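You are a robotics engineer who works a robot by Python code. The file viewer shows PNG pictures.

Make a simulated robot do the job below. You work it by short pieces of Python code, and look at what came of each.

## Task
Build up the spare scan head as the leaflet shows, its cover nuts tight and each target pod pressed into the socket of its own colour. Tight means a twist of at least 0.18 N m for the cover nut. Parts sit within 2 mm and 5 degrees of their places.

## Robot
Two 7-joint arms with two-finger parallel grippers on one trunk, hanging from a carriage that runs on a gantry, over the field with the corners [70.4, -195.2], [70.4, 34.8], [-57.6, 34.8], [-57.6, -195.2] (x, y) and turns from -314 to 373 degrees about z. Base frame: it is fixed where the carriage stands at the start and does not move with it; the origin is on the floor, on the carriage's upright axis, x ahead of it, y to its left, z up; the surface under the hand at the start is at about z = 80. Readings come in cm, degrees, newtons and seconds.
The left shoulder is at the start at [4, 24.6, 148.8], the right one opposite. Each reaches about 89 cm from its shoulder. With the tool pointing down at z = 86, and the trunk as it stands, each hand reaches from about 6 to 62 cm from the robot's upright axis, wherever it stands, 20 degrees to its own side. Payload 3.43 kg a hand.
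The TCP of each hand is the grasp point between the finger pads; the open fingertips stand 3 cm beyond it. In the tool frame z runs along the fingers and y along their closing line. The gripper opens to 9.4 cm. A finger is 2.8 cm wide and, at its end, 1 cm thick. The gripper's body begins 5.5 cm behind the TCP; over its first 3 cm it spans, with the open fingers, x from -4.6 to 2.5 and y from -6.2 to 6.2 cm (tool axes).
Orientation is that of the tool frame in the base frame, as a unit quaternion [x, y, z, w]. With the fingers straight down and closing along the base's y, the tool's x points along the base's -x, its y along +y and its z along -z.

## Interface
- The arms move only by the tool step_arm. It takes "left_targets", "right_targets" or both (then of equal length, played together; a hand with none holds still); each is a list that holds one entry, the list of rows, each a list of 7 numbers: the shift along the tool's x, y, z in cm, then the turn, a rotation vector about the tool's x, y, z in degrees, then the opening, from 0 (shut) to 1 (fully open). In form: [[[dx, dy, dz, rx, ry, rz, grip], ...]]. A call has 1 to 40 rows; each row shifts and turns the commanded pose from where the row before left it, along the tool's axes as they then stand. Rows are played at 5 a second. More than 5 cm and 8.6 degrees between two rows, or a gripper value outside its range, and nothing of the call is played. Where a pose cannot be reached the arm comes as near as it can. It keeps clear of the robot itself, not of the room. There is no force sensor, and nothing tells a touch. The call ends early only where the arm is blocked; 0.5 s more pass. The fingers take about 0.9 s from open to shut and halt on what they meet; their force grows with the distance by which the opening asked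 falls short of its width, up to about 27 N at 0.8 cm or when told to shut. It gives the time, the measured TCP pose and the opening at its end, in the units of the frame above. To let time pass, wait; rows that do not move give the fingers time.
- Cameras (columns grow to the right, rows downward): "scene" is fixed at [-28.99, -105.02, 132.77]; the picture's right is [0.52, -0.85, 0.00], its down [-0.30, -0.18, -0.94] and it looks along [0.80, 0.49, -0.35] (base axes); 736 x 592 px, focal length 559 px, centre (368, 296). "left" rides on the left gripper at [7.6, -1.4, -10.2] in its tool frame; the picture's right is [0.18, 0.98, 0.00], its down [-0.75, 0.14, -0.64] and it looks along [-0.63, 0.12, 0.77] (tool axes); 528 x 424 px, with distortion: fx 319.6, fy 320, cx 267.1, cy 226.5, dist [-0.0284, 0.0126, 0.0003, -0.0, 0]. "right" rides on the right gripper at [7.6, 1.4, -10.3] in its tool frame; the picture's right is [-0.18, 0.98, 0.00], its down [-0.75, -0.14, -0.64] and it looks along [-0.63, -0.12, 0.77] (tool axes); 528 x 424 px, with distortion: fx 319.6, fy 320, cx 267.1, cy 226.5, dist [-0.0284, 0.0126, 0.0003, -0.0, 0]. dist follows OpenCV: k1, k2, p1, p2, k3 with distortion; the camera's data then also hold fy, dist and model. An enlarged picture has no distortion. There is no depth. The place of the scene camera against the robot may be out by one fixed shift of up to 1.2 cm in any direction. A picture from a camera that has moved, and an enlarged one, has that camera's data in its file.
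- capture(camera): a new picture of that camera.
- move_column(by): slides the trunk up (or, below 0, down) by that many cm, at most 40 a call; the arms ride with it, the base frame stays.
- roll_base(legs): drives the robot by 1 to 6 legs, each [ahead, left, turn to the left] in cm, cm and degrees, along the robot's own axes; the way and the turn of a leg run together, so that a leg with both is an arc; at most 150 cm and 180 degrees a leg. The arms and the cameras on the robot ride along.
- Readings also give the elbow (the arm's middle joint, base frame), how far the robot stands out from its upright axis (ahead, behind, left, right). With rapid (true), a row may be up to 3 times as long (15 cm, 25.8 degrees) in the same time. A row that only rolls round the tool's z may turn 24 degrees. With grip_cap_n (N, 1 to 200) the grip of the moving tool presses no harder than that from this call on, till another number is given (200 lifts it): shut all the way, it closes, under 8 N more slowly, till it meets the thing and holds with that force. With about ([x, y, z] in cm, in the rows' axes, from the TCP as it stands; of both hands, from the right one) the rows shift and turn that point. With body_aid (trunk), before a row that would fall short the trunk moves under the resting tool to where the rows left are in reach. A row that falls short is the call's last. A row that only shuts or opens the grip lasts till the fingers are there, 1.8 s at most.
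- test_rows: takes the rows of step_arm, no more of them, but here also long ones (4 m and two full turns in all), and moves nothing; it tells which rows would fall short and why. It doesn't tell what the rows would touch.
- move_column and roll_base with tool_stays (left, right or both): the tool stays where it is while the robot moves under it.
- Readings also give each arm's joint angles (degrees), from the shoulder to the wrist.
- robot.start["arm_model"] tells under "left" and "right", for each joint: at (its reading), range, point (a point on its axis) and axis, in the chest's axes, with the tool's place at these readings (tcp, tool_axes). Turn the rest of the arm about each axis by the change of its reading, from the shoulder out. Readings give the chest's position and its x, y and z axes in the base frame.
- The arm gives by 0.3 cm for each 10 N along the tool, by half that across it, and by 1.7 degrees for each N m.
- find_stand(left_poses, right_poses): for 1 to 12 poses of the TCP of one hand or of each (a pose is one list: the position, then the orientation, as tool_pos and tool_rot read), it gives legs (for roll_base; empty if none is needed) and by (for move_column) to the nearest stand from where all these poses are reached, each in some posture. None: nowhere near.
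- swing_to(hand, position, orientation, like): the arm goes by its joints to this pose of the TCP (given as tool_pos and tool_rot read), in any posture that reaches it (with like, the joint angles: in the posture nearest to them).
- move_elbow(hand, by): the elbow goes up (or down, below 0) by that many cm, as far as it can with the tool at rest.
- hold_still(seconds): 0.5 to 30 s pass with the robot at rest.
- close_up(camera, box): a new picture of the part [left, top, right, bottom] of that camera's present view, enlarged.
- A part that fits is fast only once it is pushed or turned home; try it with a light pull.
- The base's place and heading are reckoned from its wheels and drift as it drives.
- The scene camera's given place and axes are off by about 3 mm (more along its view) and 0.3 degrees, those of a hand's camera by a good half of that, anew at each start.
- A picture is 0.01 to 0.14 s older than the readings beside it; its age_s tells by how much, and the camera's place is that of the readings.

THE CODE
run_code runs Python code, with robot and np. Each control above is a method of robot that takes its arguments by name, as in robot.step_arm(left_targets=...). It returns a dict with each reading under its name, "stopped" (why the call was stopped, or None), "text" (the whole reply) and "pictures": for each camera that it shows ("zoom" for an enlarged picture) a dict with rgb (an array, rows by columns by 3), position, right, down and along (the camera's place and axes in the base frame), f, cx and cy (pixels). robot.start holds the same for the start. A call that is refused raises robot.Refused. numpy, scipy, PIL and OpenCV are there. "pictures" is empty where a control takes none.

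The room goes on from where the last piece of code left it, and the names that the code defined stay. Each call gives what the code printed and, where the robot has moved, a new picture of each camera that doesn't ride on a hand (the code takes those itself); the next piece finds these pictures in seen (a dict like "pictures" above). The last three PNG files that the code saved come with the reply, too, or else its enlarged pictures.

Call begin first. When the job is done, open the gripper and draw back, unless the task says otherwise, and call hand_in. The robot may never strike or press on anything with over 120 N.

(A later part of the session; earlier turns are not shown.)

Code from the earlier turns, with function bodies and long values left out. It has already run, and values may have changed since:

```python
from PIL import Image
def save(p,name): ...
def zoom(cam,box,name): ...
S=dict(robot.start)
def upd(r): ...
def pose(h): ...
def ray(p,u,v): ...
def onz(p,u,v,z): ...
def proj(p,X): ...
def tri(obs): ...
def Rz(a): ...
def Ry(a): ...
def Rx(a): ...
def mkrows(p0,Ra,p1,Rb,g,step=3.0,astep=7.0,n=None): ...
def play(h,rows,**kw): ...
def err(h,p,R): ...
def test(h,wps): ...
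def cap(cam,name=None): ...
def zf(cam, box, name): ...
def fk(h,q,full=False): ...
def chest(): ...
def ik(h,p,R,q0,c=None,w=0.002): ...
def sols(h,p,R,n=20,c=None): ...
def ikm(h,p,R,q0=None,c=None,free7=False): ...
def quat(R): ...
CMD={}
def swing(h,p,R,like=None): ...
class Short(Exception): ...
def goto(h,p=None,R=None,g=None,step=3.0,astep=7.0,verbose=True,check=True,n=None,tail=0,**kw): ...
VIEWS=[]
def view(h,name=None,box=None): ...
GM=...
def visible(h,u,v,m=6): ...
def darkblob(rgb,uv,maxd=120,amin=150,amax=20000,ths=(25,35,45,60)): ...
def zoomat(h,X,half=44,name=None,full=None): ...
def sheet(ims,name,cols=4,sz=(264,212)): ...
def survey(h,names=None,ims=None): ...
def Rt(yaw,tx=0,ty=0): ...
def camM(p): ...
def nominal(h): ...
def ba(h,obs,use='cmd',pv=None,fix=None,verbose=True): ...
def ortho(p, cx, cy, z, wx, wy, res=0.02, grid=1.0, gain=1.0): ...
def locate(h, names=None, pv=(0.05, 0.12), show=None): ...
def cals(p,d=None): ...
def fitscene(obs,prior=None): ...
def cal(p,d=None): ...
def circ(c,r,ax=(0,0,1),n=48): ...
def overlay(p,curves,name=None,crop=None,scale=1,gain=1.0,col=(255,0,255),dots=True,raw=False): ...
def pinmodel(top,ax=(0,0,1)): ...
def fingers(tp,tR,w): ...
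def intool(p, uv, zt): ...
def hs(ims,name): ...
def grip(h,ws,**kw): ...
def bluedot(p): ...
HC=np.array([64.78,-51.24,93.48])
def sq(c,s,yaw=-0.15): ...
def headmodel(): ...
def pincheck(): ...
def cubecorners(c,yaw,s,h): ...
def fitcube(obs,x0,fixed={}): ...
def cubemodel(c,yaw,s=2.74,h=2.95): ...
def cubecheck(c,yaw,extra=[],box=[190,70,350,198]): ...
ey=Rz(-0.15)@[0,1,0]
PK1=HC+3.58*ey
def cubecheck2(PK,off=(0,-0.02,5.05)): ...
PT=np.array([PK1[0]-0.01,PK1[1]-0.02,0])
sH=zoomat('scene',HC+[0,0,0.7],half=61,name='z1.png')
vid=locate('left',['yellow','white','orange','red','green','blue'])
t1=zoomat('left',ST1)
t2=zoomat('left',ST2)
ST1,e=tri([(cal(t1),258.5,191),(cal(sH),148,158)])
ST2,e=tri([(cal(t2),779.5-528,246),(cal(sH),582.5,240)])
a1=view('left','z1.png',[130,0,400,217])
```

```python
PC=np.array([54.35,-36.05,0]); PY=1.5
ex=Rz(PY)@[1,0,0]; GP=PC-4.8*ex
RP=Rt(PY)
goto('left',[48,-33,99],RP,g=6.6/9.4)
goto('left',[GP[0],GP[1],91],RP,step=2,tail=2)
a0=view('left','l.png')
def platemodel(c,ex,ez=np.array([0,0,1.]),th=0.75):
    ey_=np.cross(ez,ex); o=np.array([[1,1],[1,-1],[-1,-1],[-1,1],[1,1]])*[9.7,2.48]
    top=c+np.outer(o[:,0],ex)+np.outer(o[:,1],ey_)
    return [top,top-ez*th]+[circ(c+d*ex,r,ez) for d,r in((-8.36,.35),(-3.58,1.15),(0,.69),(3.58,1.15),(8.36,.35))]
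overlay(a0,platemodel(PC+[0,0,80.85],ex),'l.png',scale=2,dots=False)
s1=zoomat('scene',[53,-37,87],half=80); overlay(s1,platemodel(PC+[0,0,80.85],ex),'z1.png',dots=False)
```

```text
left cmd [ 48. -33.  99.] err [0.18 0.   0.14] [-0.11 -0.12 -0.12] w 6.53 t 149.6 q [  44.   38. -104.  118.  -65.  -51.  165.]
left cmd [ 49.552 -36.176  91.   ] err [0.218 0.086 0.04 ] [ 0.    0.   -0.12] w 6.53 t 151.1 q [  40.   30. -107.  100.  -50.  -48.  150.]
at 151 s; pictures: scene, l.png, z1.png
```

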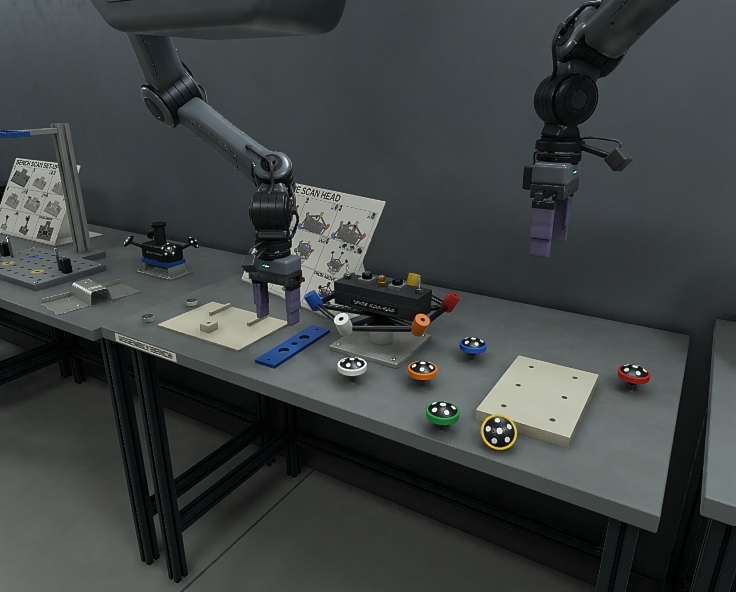

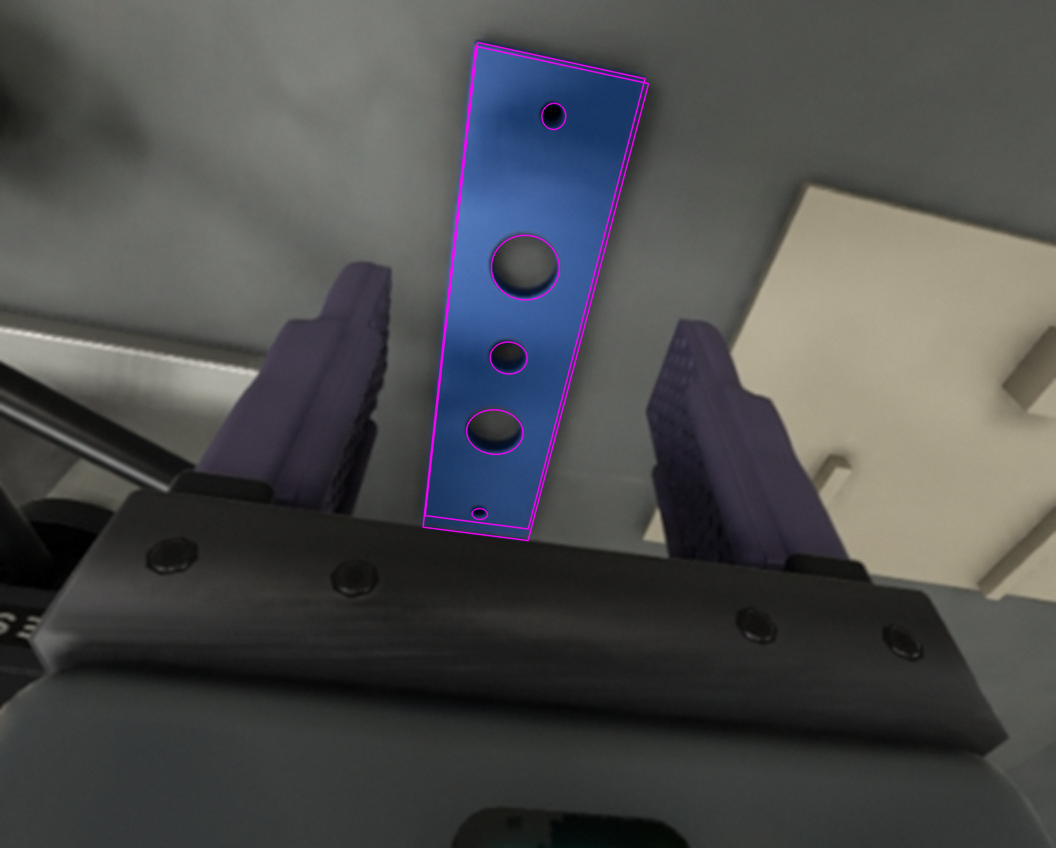

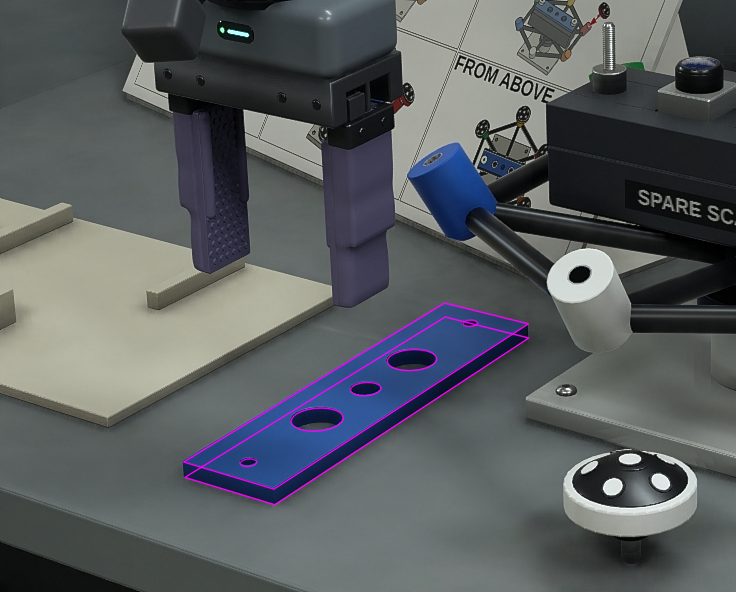

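```python
goto('left',[GP[0],GP[1],86],step=1.0,tail=1)
goto('left',[GP[0],GP[1],83.3],step=0.7,tail=2)
tp,tR=CMD['left']; w=S['left_gripper_width']
s1=zoomat('scene',[53,-37,87],half=80); overlay(s1,[],'z1.png',dots=False)
s2=zoomat('scene',tp-[0,0,3],half=61)
f=view('left',None,[165,40,375,208])
hs([overlay(f,fingers(tp,tR,w)+platemodel(PC+[0,0,80.85],ex),None,scale=1.5,dots=False),overlay(s2,fingers(tp,tR,w)+platemodel(PC+[0,0,80.85],ex),None,crop=(tp-[0,0,3],160),scale=2,dots=False,gain=1.4)],'s.png')
```

```text
left cmd [ 49.552 -36.176  86.   ] err [ 0.038 -0.054  0.08 ] [-0.11 -0.12 -0.12] w 6.53 t 152.5 q [  38.   27. -110.   90.  -40.  -45.  142.]
left cmd [ 49.552 -36.176  83.3  ] err [ 0.148 -0.104  0.05 ] [-0.11 -0.   -0.12] w 6.53 t 153.9 q [  37.   24. -112.   84.  -35.  -42.  139.]
at 154 s; pictures: scene, z1.png, s.png
```

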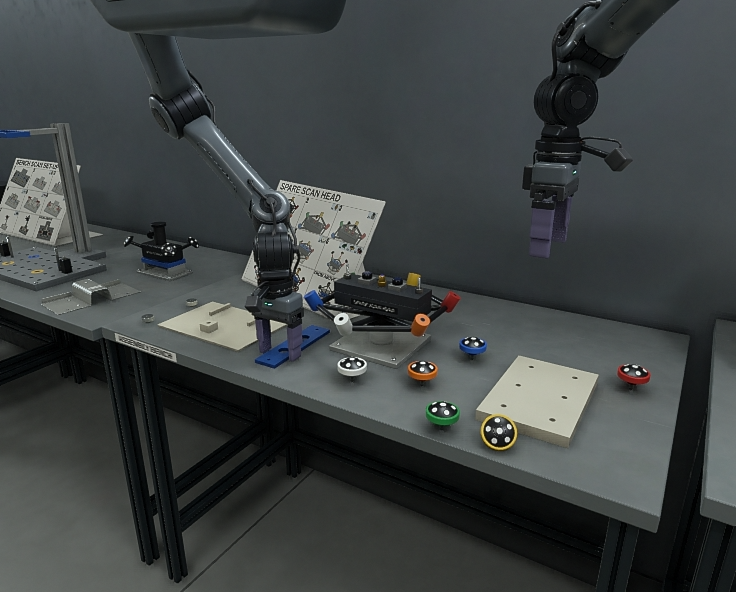

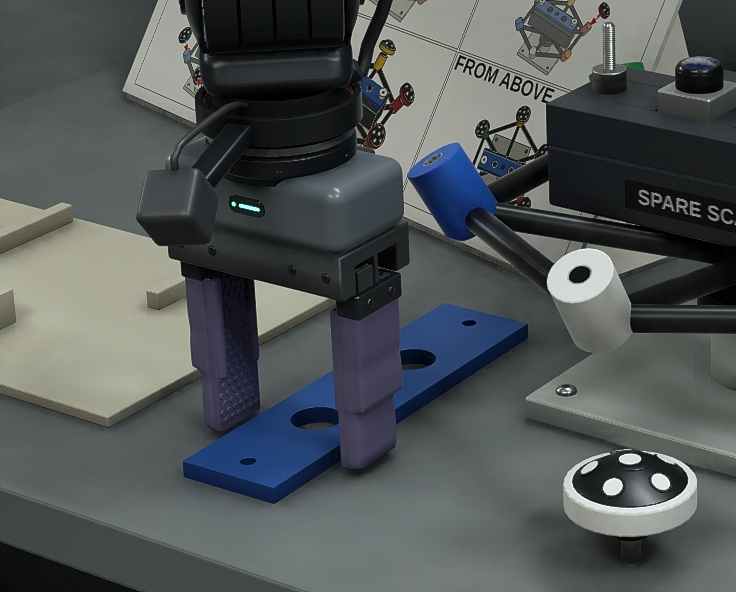

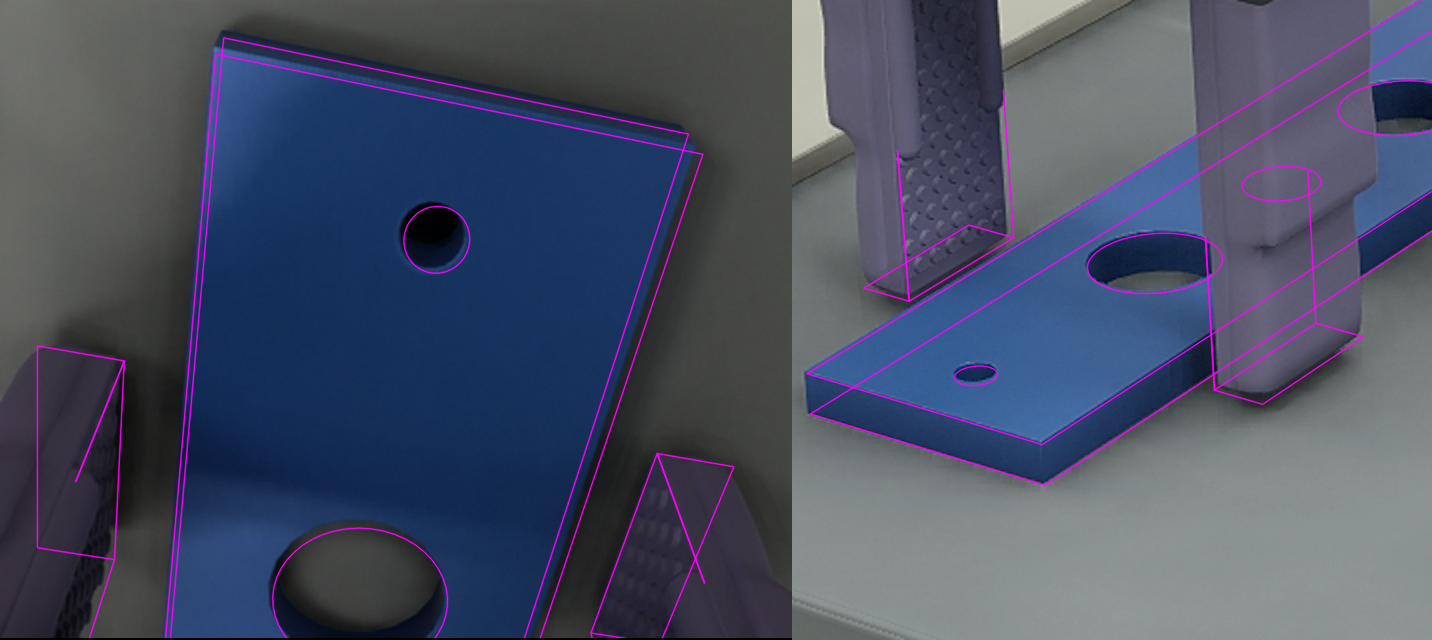

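```python
goto('left',[GP[0],GP[1]-0.03,82.98],step=0.2,tail=2)
grip('left',[5.9,5.4,5.0,4.5,3.5,0,0])
f0=view('left',None,[165,40,375,208]); fP0=view('left')
goto('left',[GP[0],GP[1]-0.03,85.5],step=0.5,tail=3)
tp,tR=CMD['left']; w=S['left_gripper_width']
s2=zoomat('scene',PC+[0,0,83],half=61)
f=view('left',None,[165,40,375,208])
hs([overlay(f,platemodel(PC+[0,-0.03,80.85+2.52],ex),None,scale=1.4,dots=False),overlay(s2,platemodel(PC+[0,-0.03,80.85+2.52],ex),None,dots=False,gain=1.4)],'s.png')
print(np.abs(f0['rgb'].astype(int)-f['rgb'])[150:300,200:330].mean())
```

```text
left cmd [ 49.552 -36.206  82.98 ] err [0.038 0.106 0.1  ] [-0.11 -0.12 -0.12] w 6.53 t 154.7 q [  37.   24. -112.   83.  -35.  -42.  139.]
width 4.98 t 157.1
left cmd [ 49.552 -36.206  85.5  ] err [ 0.138  0.036 -0.03 ] [-0.    0.11 -0.12] w 4.98 t 159.0 q [  37.   26. -110.   89.  -39.  -44.  142.]
3.1157777777777778
at 159 s; pictures: scene, s.png
```

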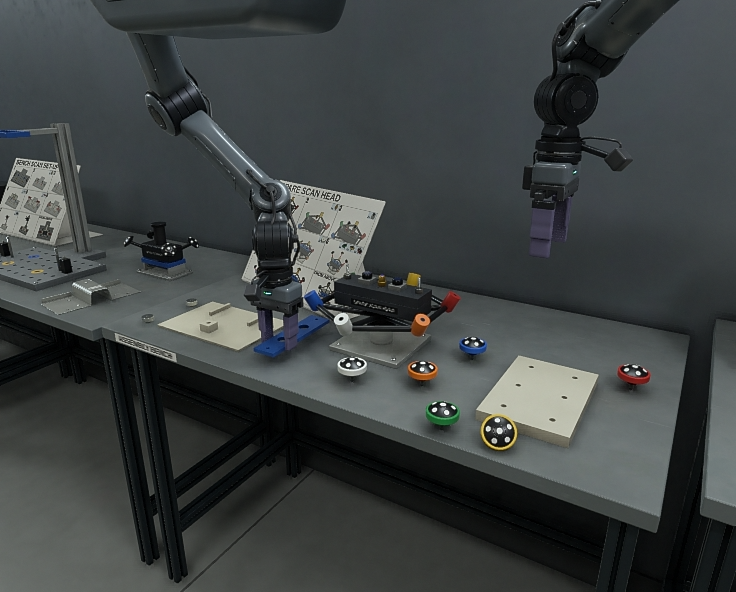

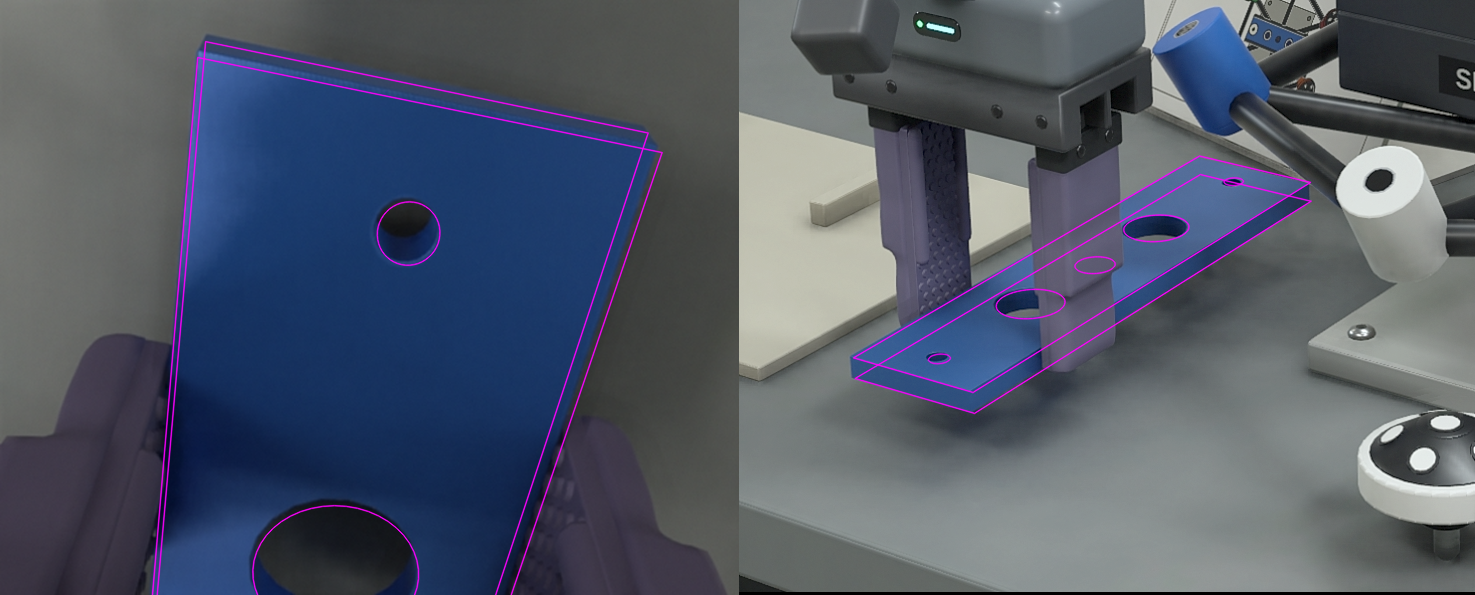

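```python
goto('left',[GP[0]-0.5,-27,86],step=1.5)
goto('left',[GP[0]-0.5,-27,103],step=2.5)
goto('left',[54,-33,103],Rt(-90.05),step=2,astep=6)
POFF=np.array([-4.75,-0.04,2.17])
SC=np.array([64.745,-51.245,0])
def plate_tcp(ztop,R,c=None): return (SC if c is None else c)+[0,0,ztop]-R@POFF
RH=Rt(-90.0)
goto('left',plate_tcp(100.8,RH),RH,step=2)
goto('left',plate_tcp(98.3,RH),RH,step=0.8,tail=3)
def studs(): return [circ(ST1,0.2),circ(ST2,0.2),circ(ST1-[0,0,0.1],0.3),circ(ST2-[0,0,0.1],0.3)]
def platecheck():
    tp,tR=CMD['left']; pm=platemodel(tp+tR@POFF,tR[:,0],-tR[:,2])
    f=view('left'); g=view('left',None,[225,45,335,133])
    s=zoomat('scene',HC+[0,0,3],half=61)
    hs([overlay(f,pm+headmodel()+studs(),None,scale=1.5,dots=False,gain=1.3),overlay(g,pm+studs(),None,scale=1.2,dots=False,gain=1.5)],'s.png')
    overlay(s,pm+studs(),'z1.png',scale=2,dots=False,gain=1.4)
    return f,g,s
f,g,s=platecheck()
```

```text
left cmd [ 49.052 -27.     86.   ] err [-0.002 -0.01   0.08 ] [-0.12  0.11 -0.12] w 4.98 t 160.9 q [  40.   39. -116.   95.  -30.  -41.  134.]
left cmd [ 49.052 -27.    103.   ] err [ 0.158 -0.05   0.07 ] [-0.    0.11 -0.12] w 4.98 t 162.7 q [  53.   50. -108.  128.  -63.  -46.  162.]
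left cmd [ 54. -33. 103.] err [ 0.34 -0.07 -0.09] [ 0.16 -0.   -0.11] w 4.98 t 166.3 q [  65.   34. -116.  120.  -64.  -37.   82.]
left cmd [ 64.785 -46.495 102.97 ] err [0.175 0.065 0.13 ] [-0.16 -0.16  0.16] w 4.98 t 168.6 q [  67.   10. -107.   92.  -69.  -23.   81.]
left cmd [ 64.785 -46.495 100.47 ] err [0.085 0.055 0.22 ] [-0.16 -0.16  0.16] w 4.98 t 170.0 q [  65.   10. -108.   89.  -66.  -24.   78.]
at 170 s; pictures: scene, s.png, z1.png
```

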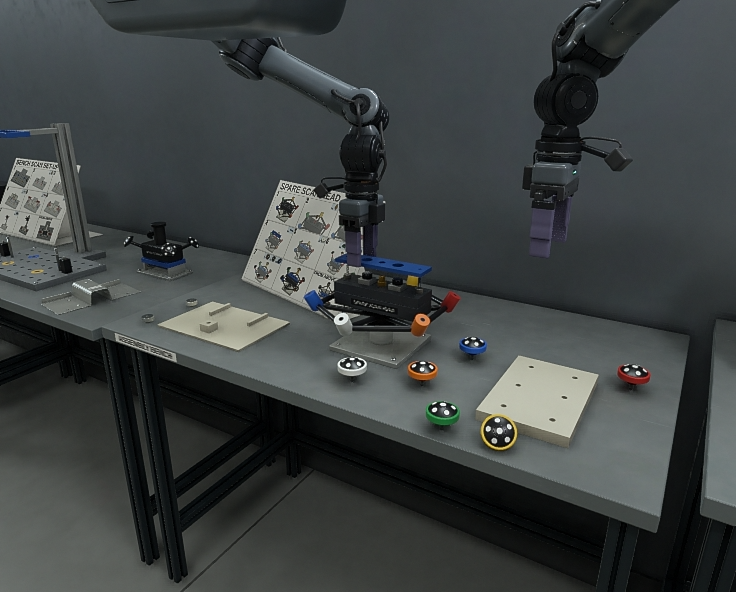

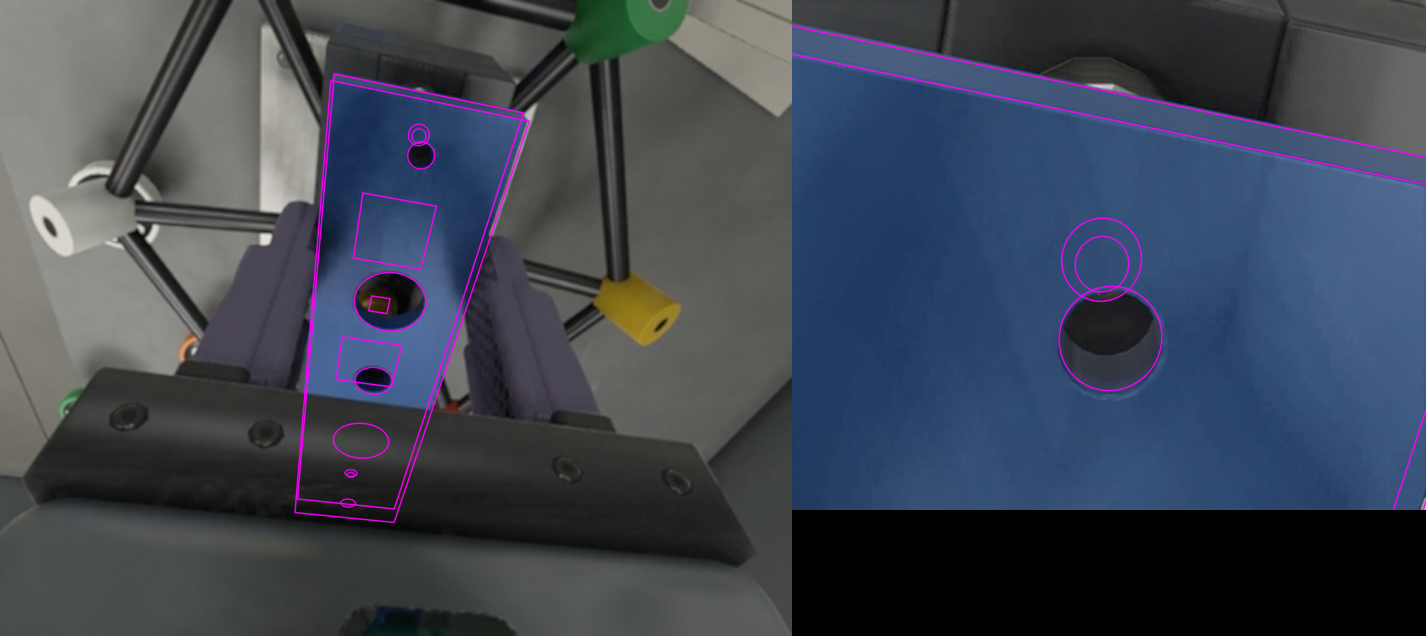

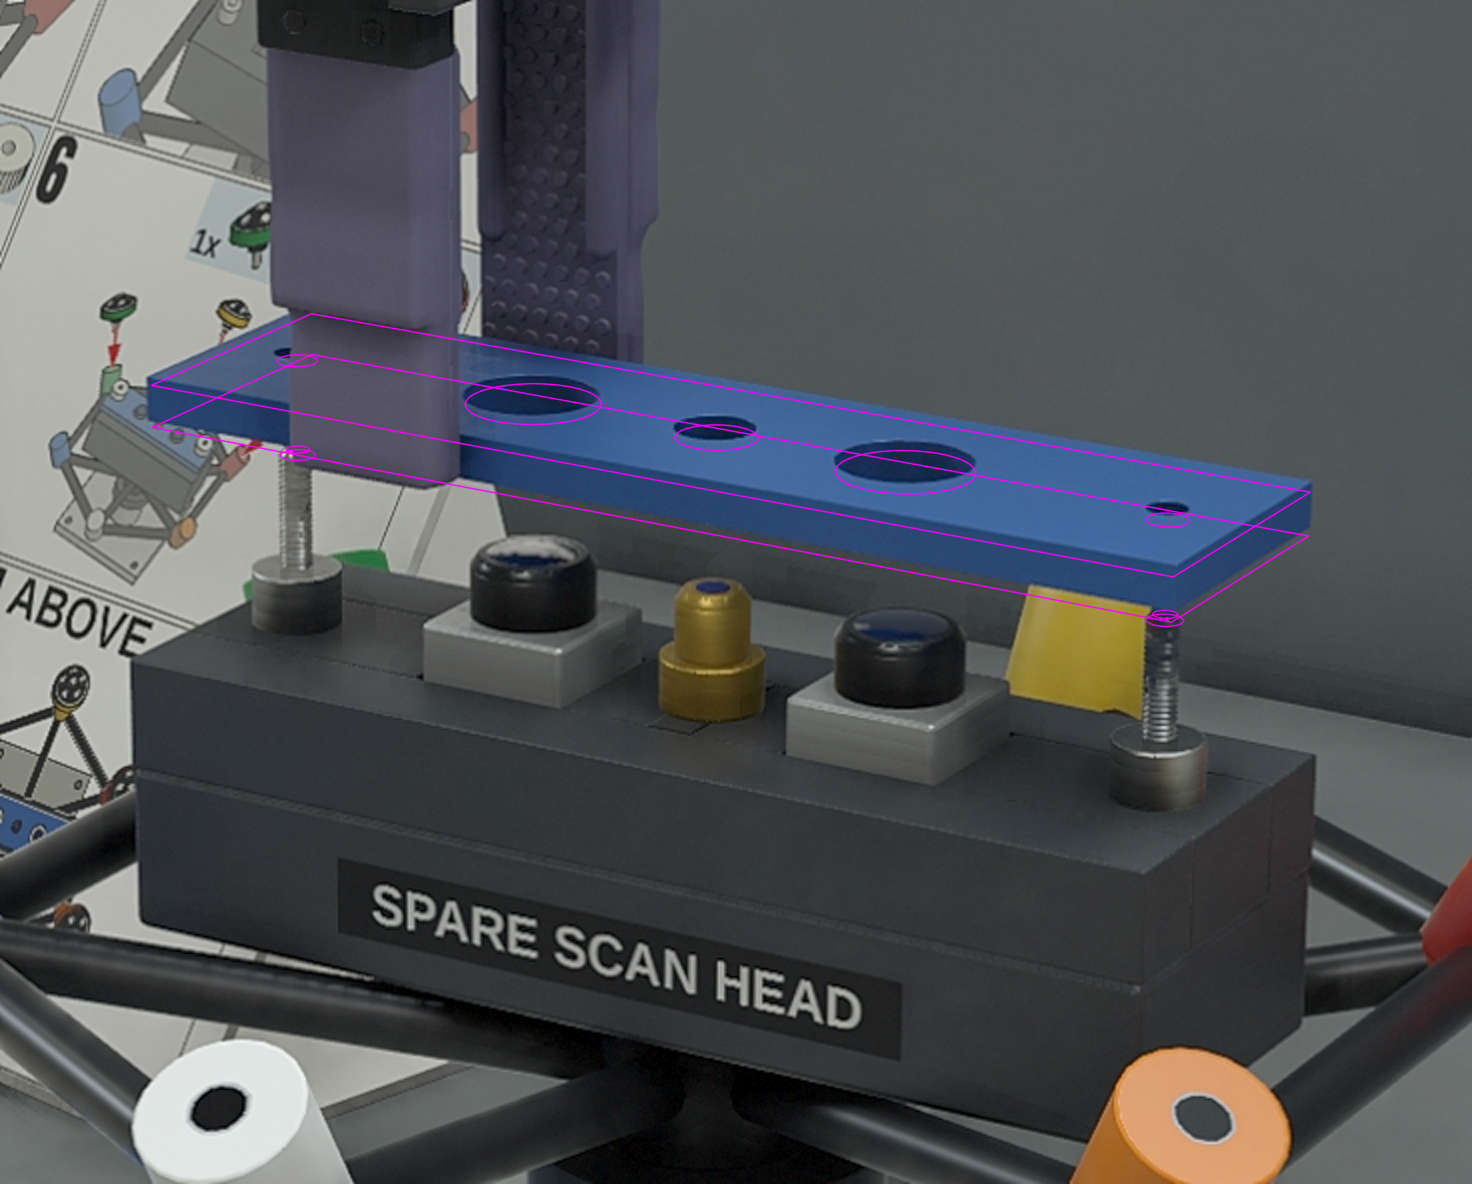

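```python
goto('left',plate_tcp(97.55,RH),RH,step=0.4,tail=3)
GM0=GM['left'].copy()
GM['left']=np.array([(0,300),(60,235),(130,215),(185,130),(345,150),(410,275),(528,330),(528,424),(0,424)],np.float32)
vid=locate('left',['yellow','white','green','blue'],show='s2.png')
GM['left']=GM0
g=view('left',None,[236,60,324,131]); g['vid']=vid
tp,tR=cal(g)['tool']; c=tp+tR@POFF
print('holes',c+8.36*tR[:,0],c-8.36*tR[:,0],'studs',ST1,ST2)
pm=platemodel(c,tR[:,0],-tR[:,2])
s=zoomat('scene',ST2,half=61)
hs([overlay(g,pm+studs(),None,scale=1.5,dots=False,gain=1.5),overlay(s,pm+studs(),None,crop=(ST2,80),scale=4,dots=False,gain=1.5)],'s.png')
```

```text
left cmd [ 64.785 -46.495  99.72 ] err [-0.015  0.055  0.07 ] [-0.16 -0.16  0.16] w 4.98 t 171.1 q [  64.   10. -109.   88.  -65.  -24.   77.]
20 ['yellow', 'white']
dev [0.016 0.069 0.168 0.006 0.012 0.108] res [ 0.006 -0.001 -0.004  0.001]
holes [ 64.753 -42.816  97.718] [ 64.785 -59.536  97.717] studs [ 64.731 -42.878  96.696] [ 64.748 -59.618  96.699]
at 171 s; pictures: scene, s2.png, s.png
```

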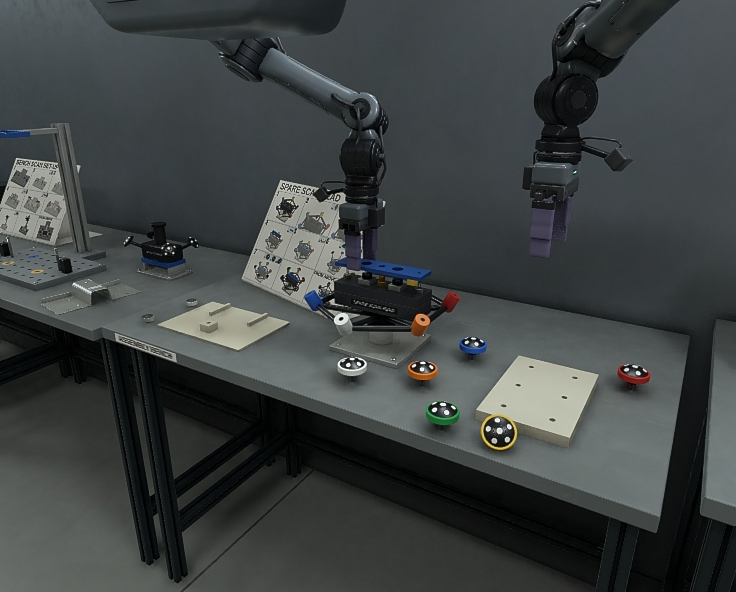

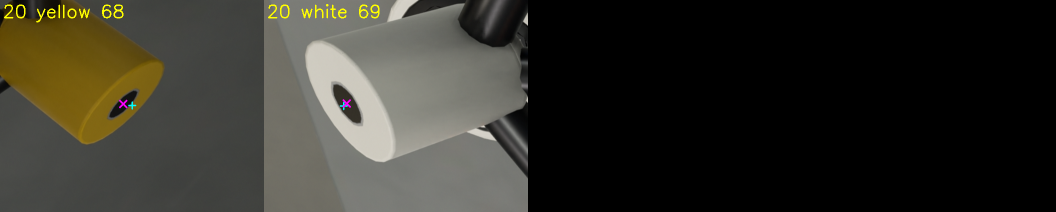

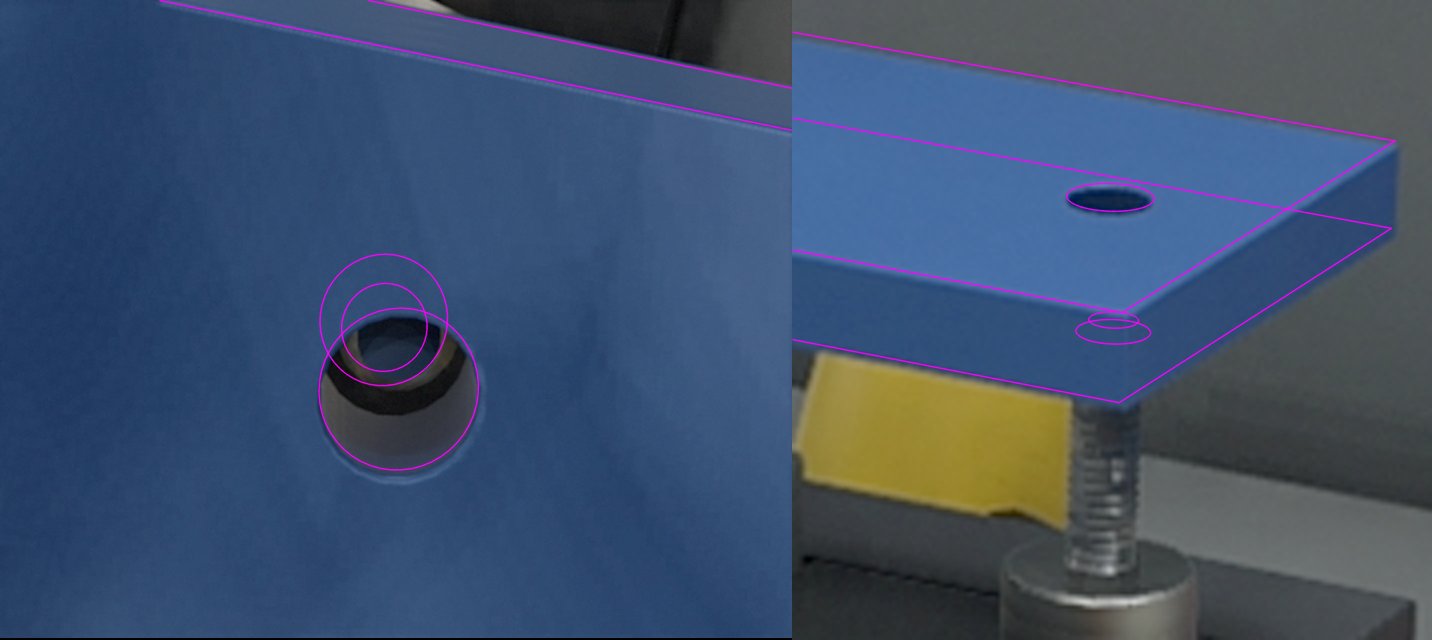

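```python
SC2=SC+[0.04,-0.04,0]
goto('left',plate_tcp(97.35,RH,SC2),RH,step=0.1,tail=1)
goto('left',plate_tcp(96.6,RH,SC2),RH,step=0.15,tail=2)
g=view('left',None,[236,60,324,131])
s=zoomat('scene',HC+[0,0,3],half=61)
hs([overlay(g,[],None,scale=1.3,gain=1.5),overlay(s,[],None,gain=1.4)],'s.png')
```

```text
left cmd [ 64.825 -46.535  99.52 ] err [ 0.025  0.135 -0.01 ] [-0.16 -0.16  0.16] w 4.98 t 172.0 q [  64.   10. -109.   87.  -65.  -24.   77.]
left cmd [ 64.825 -46.535  98.77 ] err [0.175 0.025 0.05 ] [-0.08 -0.08 -0.16] w 4.98 t 173.5 q [  63.    9. -109.   86.  -64.  -24.   75.]
at 174 s; pictures: scene, s.png
```

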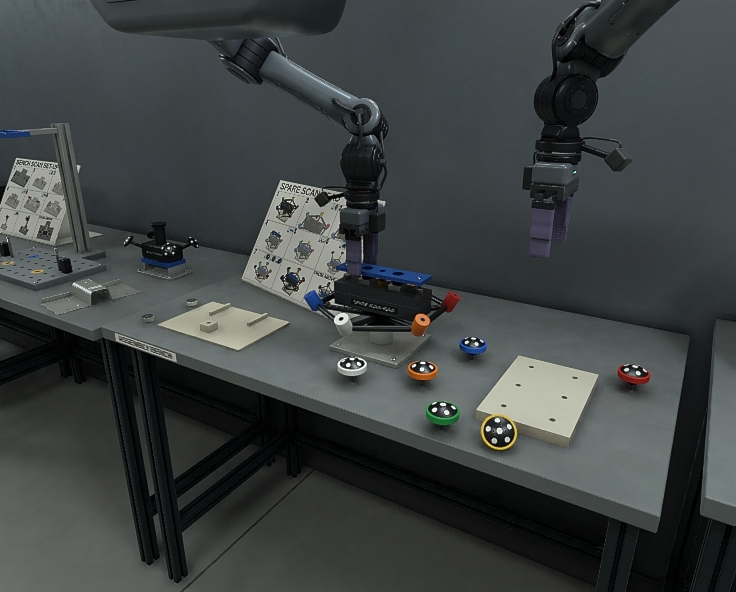

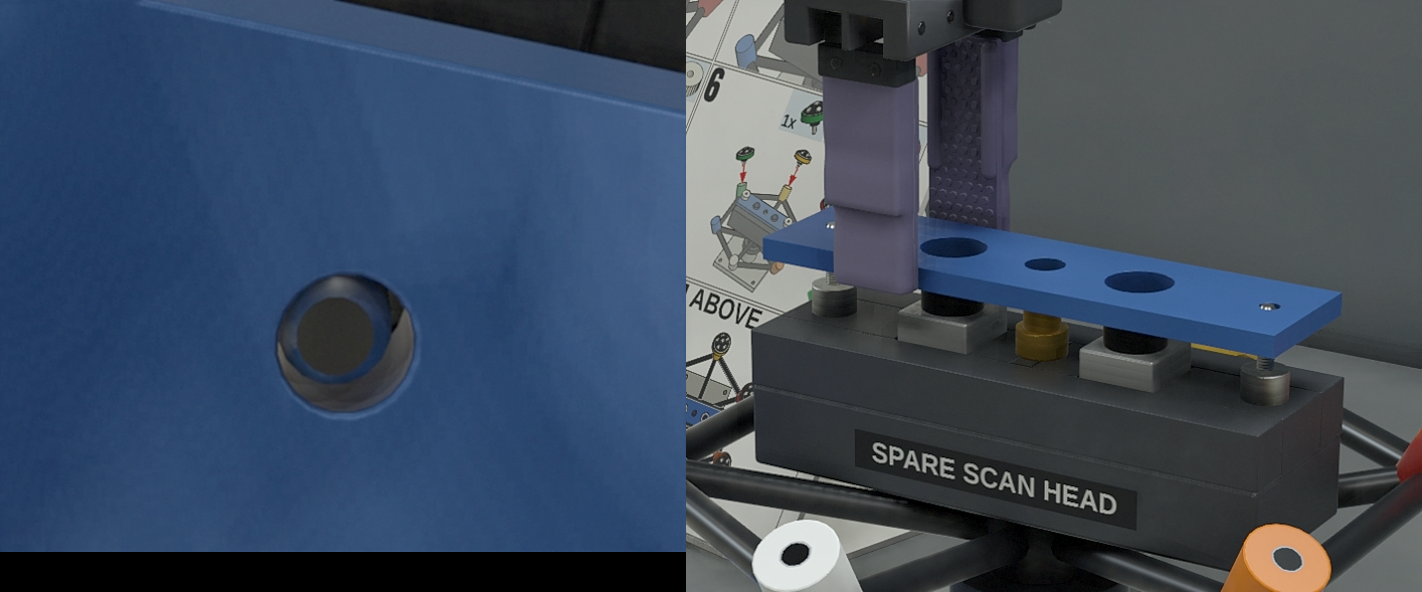

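```python
SC2=SC+[0.01,-0.015,0]
goto('left',plate_tcp(95.9,RH,SC2),RH,step=0.15,tail=2)
s1=zoomat('scene',HC+[0,0,3],half=61)
goto('left',plate_tcp(95.1,RH,SC2),RH,step=0.15,tail=2)
s=zoomat('scene',HC+[0,0,3],half=61)
hs([overlay(s1,[],None,gain=1.4),overlay(s,[],None,gain=1.4)],'s.png')
```

```text
left cmd [ 64.795 -46.51   98.07 ] err [ 0.195 -0.06   0.07 ] [-0.08 -0.08 -0.16] w 4.98 t 175.0 q [  63.    9. -110.   84.  -63.  -25.   75.]
left cmd [ 64.795 -46.51   97.27 ] err [0.085 0.08  0.25 ] [-0.08 -0.08 -0.16] w 4.98 t 176.7 q [  62.    9. -110.   83.  -62.  -25.   74.]
at 177 s; pictures: scene, s.png
```

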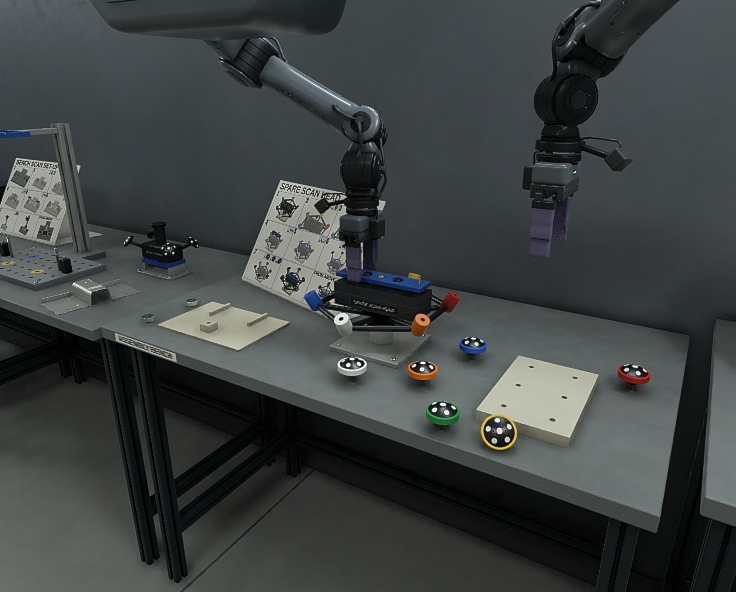

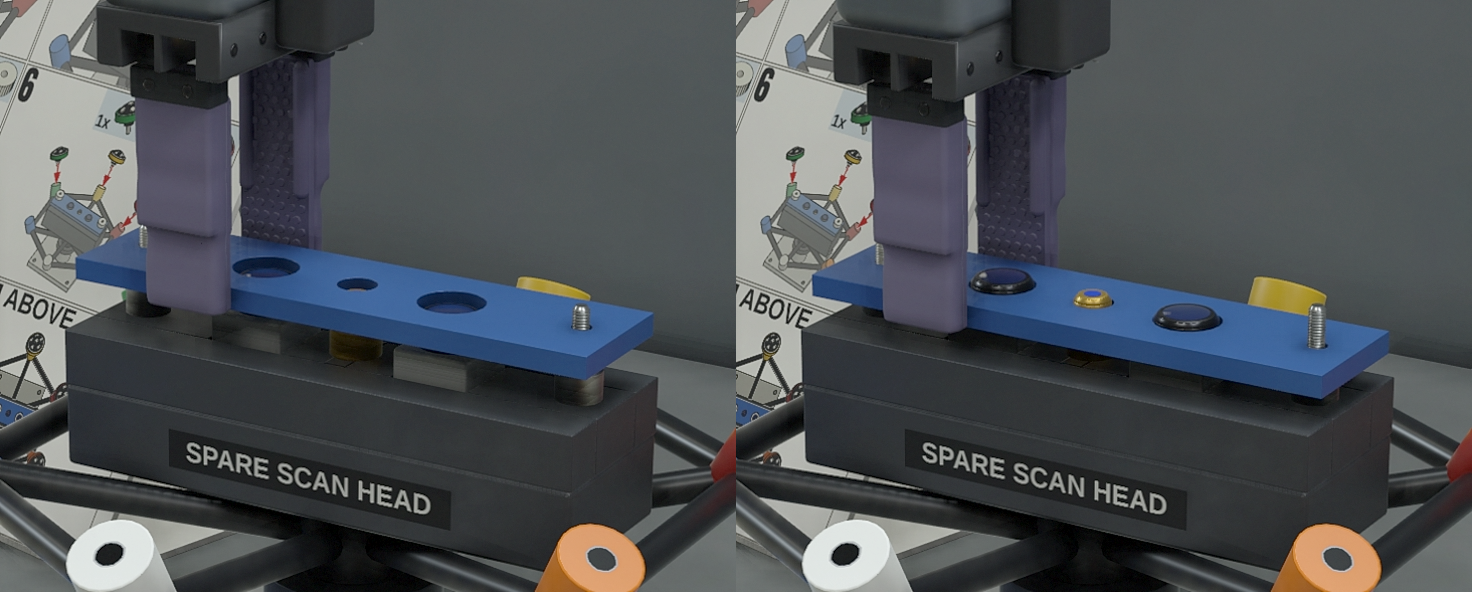

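```python
goto('left',plate_tcp(94.95,RH,SC2),RH,step=0.15,tail=2)
goto('left',plate_tcp(95.2,RH,SC2),RH,step=0.25,verbose=False)
grip('left',[5.6,6.6,6.6])
goto('left',plate_tcp(103,RH,SC2),RH,step=2)
sP=zoomat('scene',HC+[0,0,3],half=61)
overlay(sP,platemodel(SC+[0,0,95.25],np.array([0,1.,0]))+studs(),'z1.png',scale=2,dots=False,gain=1.4)
goto('left',[55,-20,105],g=1.0)
N1=np.array([47,2,81.5]); N2=np.array([59.5,1.3,81.5])
goto('left',[48,1,95])
n0=view('left','l.png'); n1=zoomat('left',N1,half=55,full=n0)
sN=zoomat('scene',(N1+N2)/2,half=61)
hs([n1['rgb'],sN['rgb']],'s.png')
```

```text
left cmd [ 64.795 -46.51   97.12 ] err [0.085 0.08  0.4  ] [-0.16 -0.   -0.16] w 4.98 t 177.4 q [  62.    9. -110.   83.  -62.  -25.   74.]
width 6.58 t 179.6
left cmd [ 64.795 -46.51  105.17 ] err [ 0.055 -0.03   0.2  ] [-0.16 -0.16  0.08] w 6.58 t 180.8 q [  69.   11. -105.   95.  -72.  -23.   84.]
left cmd [ 55. -20. 105.] err [ 0.06 -0.07  0.05] [-0.16 -0.16 -0.  ] w 9.38 t 183.3 q [  68.   62. -116.  126.  -56.  -34.   57.]
left cmd [48.  1. 95.] err [-0.07 -0.02  0.08] [-0.16 -0.16 -0.  ] w 9.38 t 185.5 q [  53.   81. -124.  103.  -21.  -17.   12.]
at 185 s; pictures: scene, z1.png, l.png, s.png
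```

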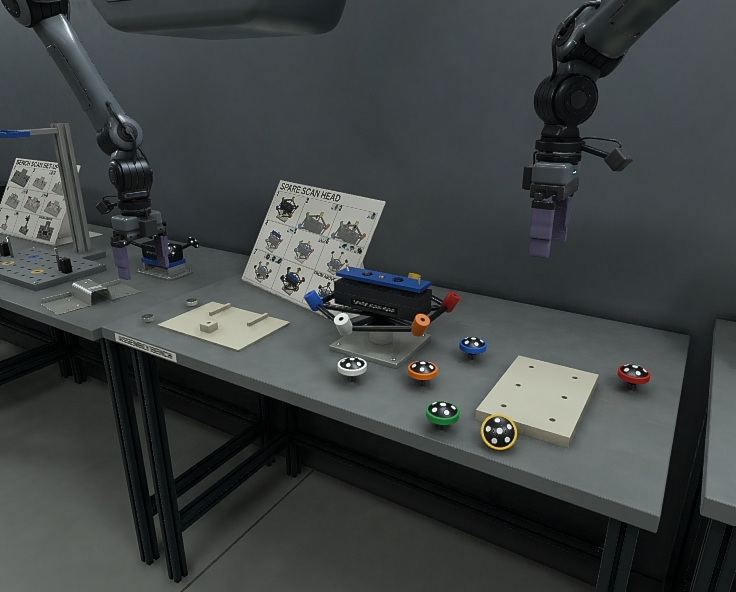

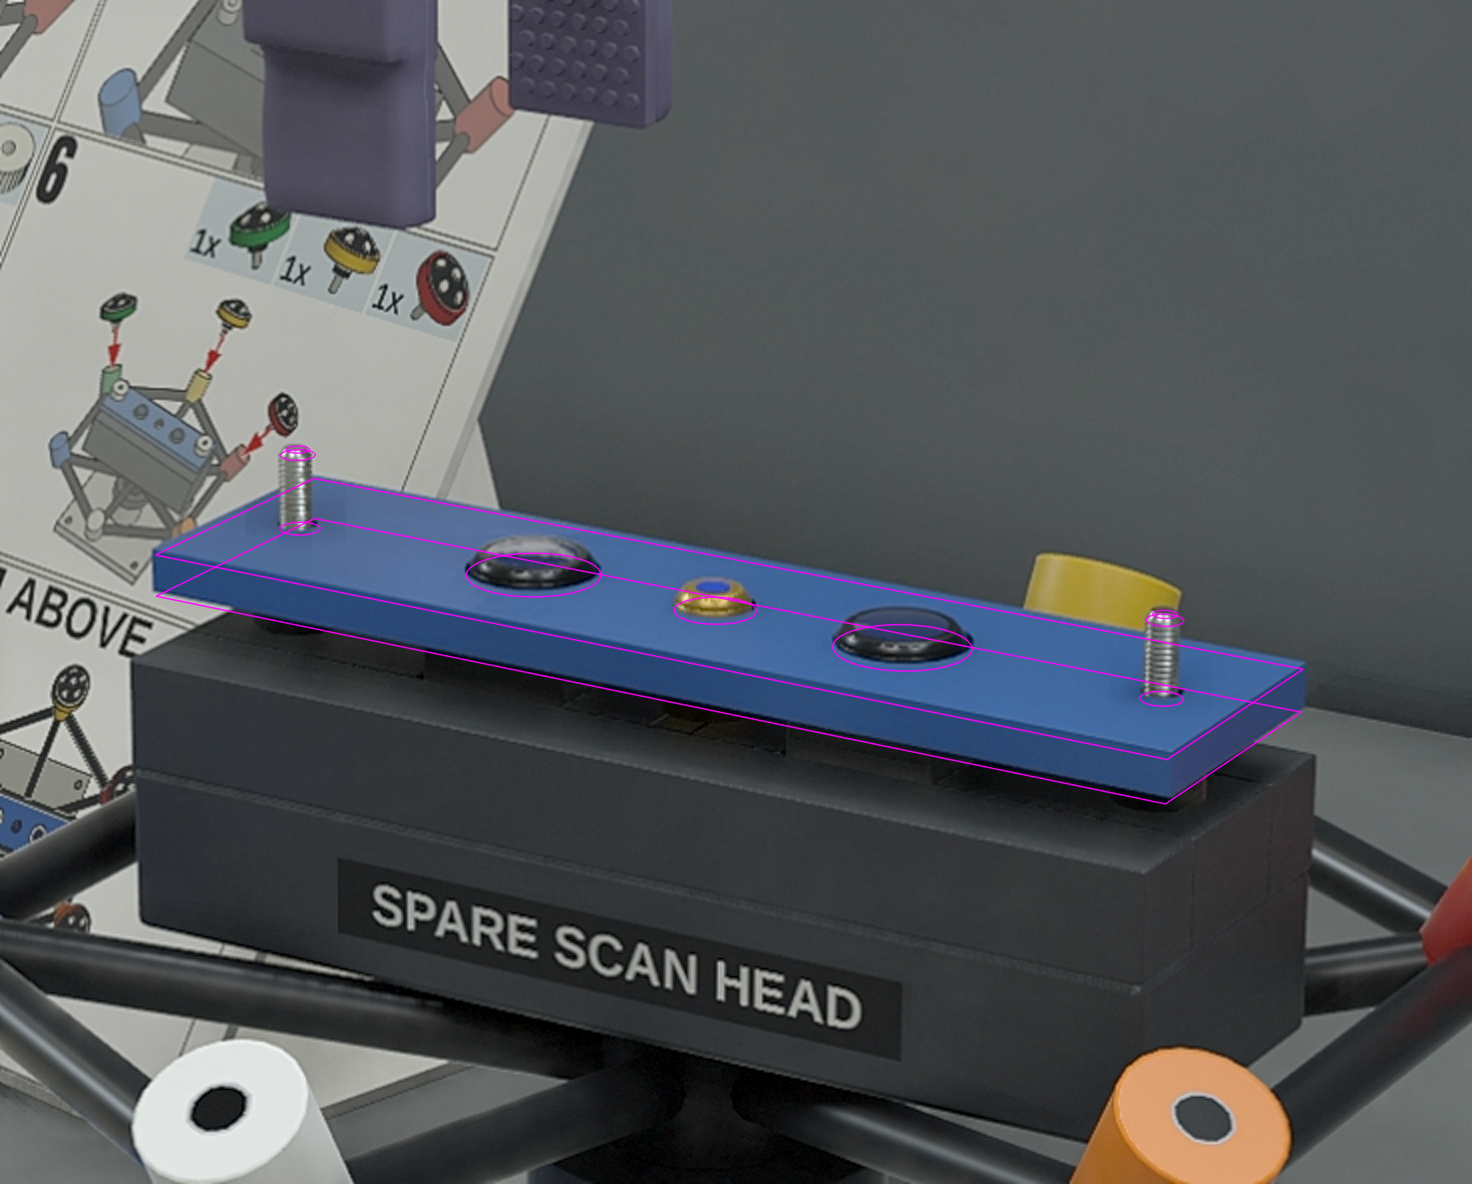

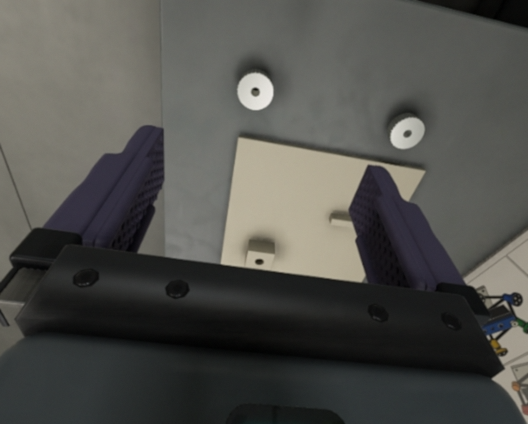

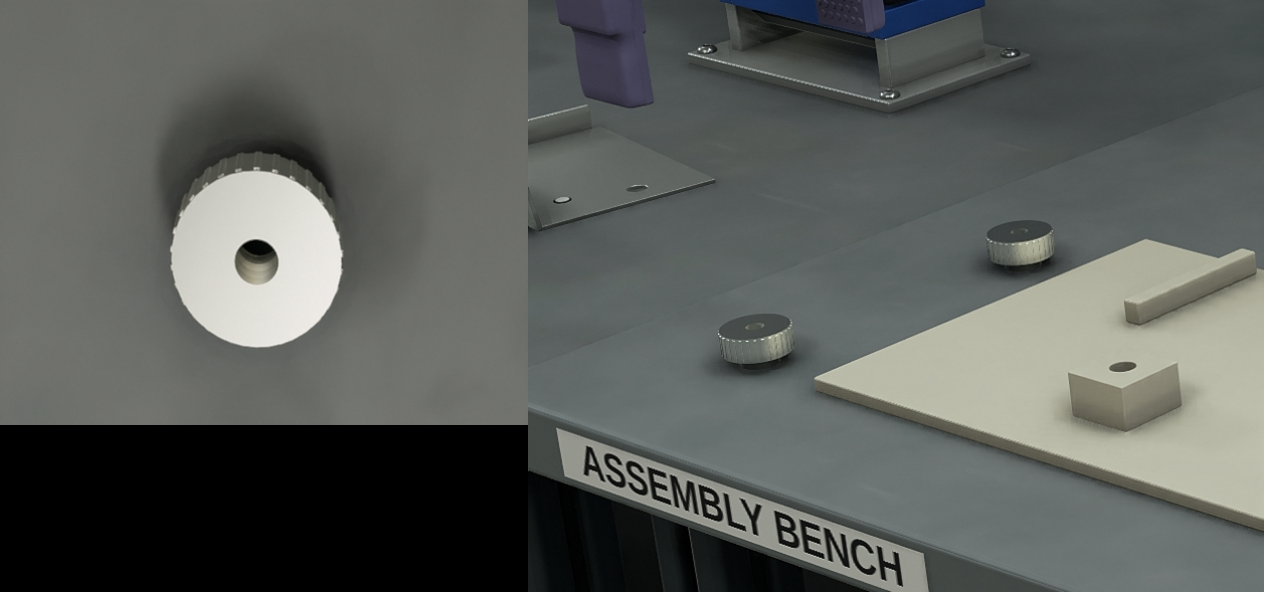

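```python
n2=zoomat('left',N2,half=55,full=n0)
goto('left',[55,6,95],Rt(-150),tail=2)
m0=view('left','l.png'); m1=zoomat('left',N1,half=55,full=m0); m2=zoomat('left',N2,half=55,full=m0)
sheet([n2['rgb'],m1['rgb'],m2['rgb']],'s.png',cols=3,sz=(528,424))
```

```text
left cmd [55.  6. 95.] err [-0.1  -0.04  0.06] [-0.11 -0.03  0.02] w 9.38 t 188.4 q [  60.   77. -122.   90.  -28.   -7.  -48.]
at 188 s; pictures: scene, l.png, s.png
```

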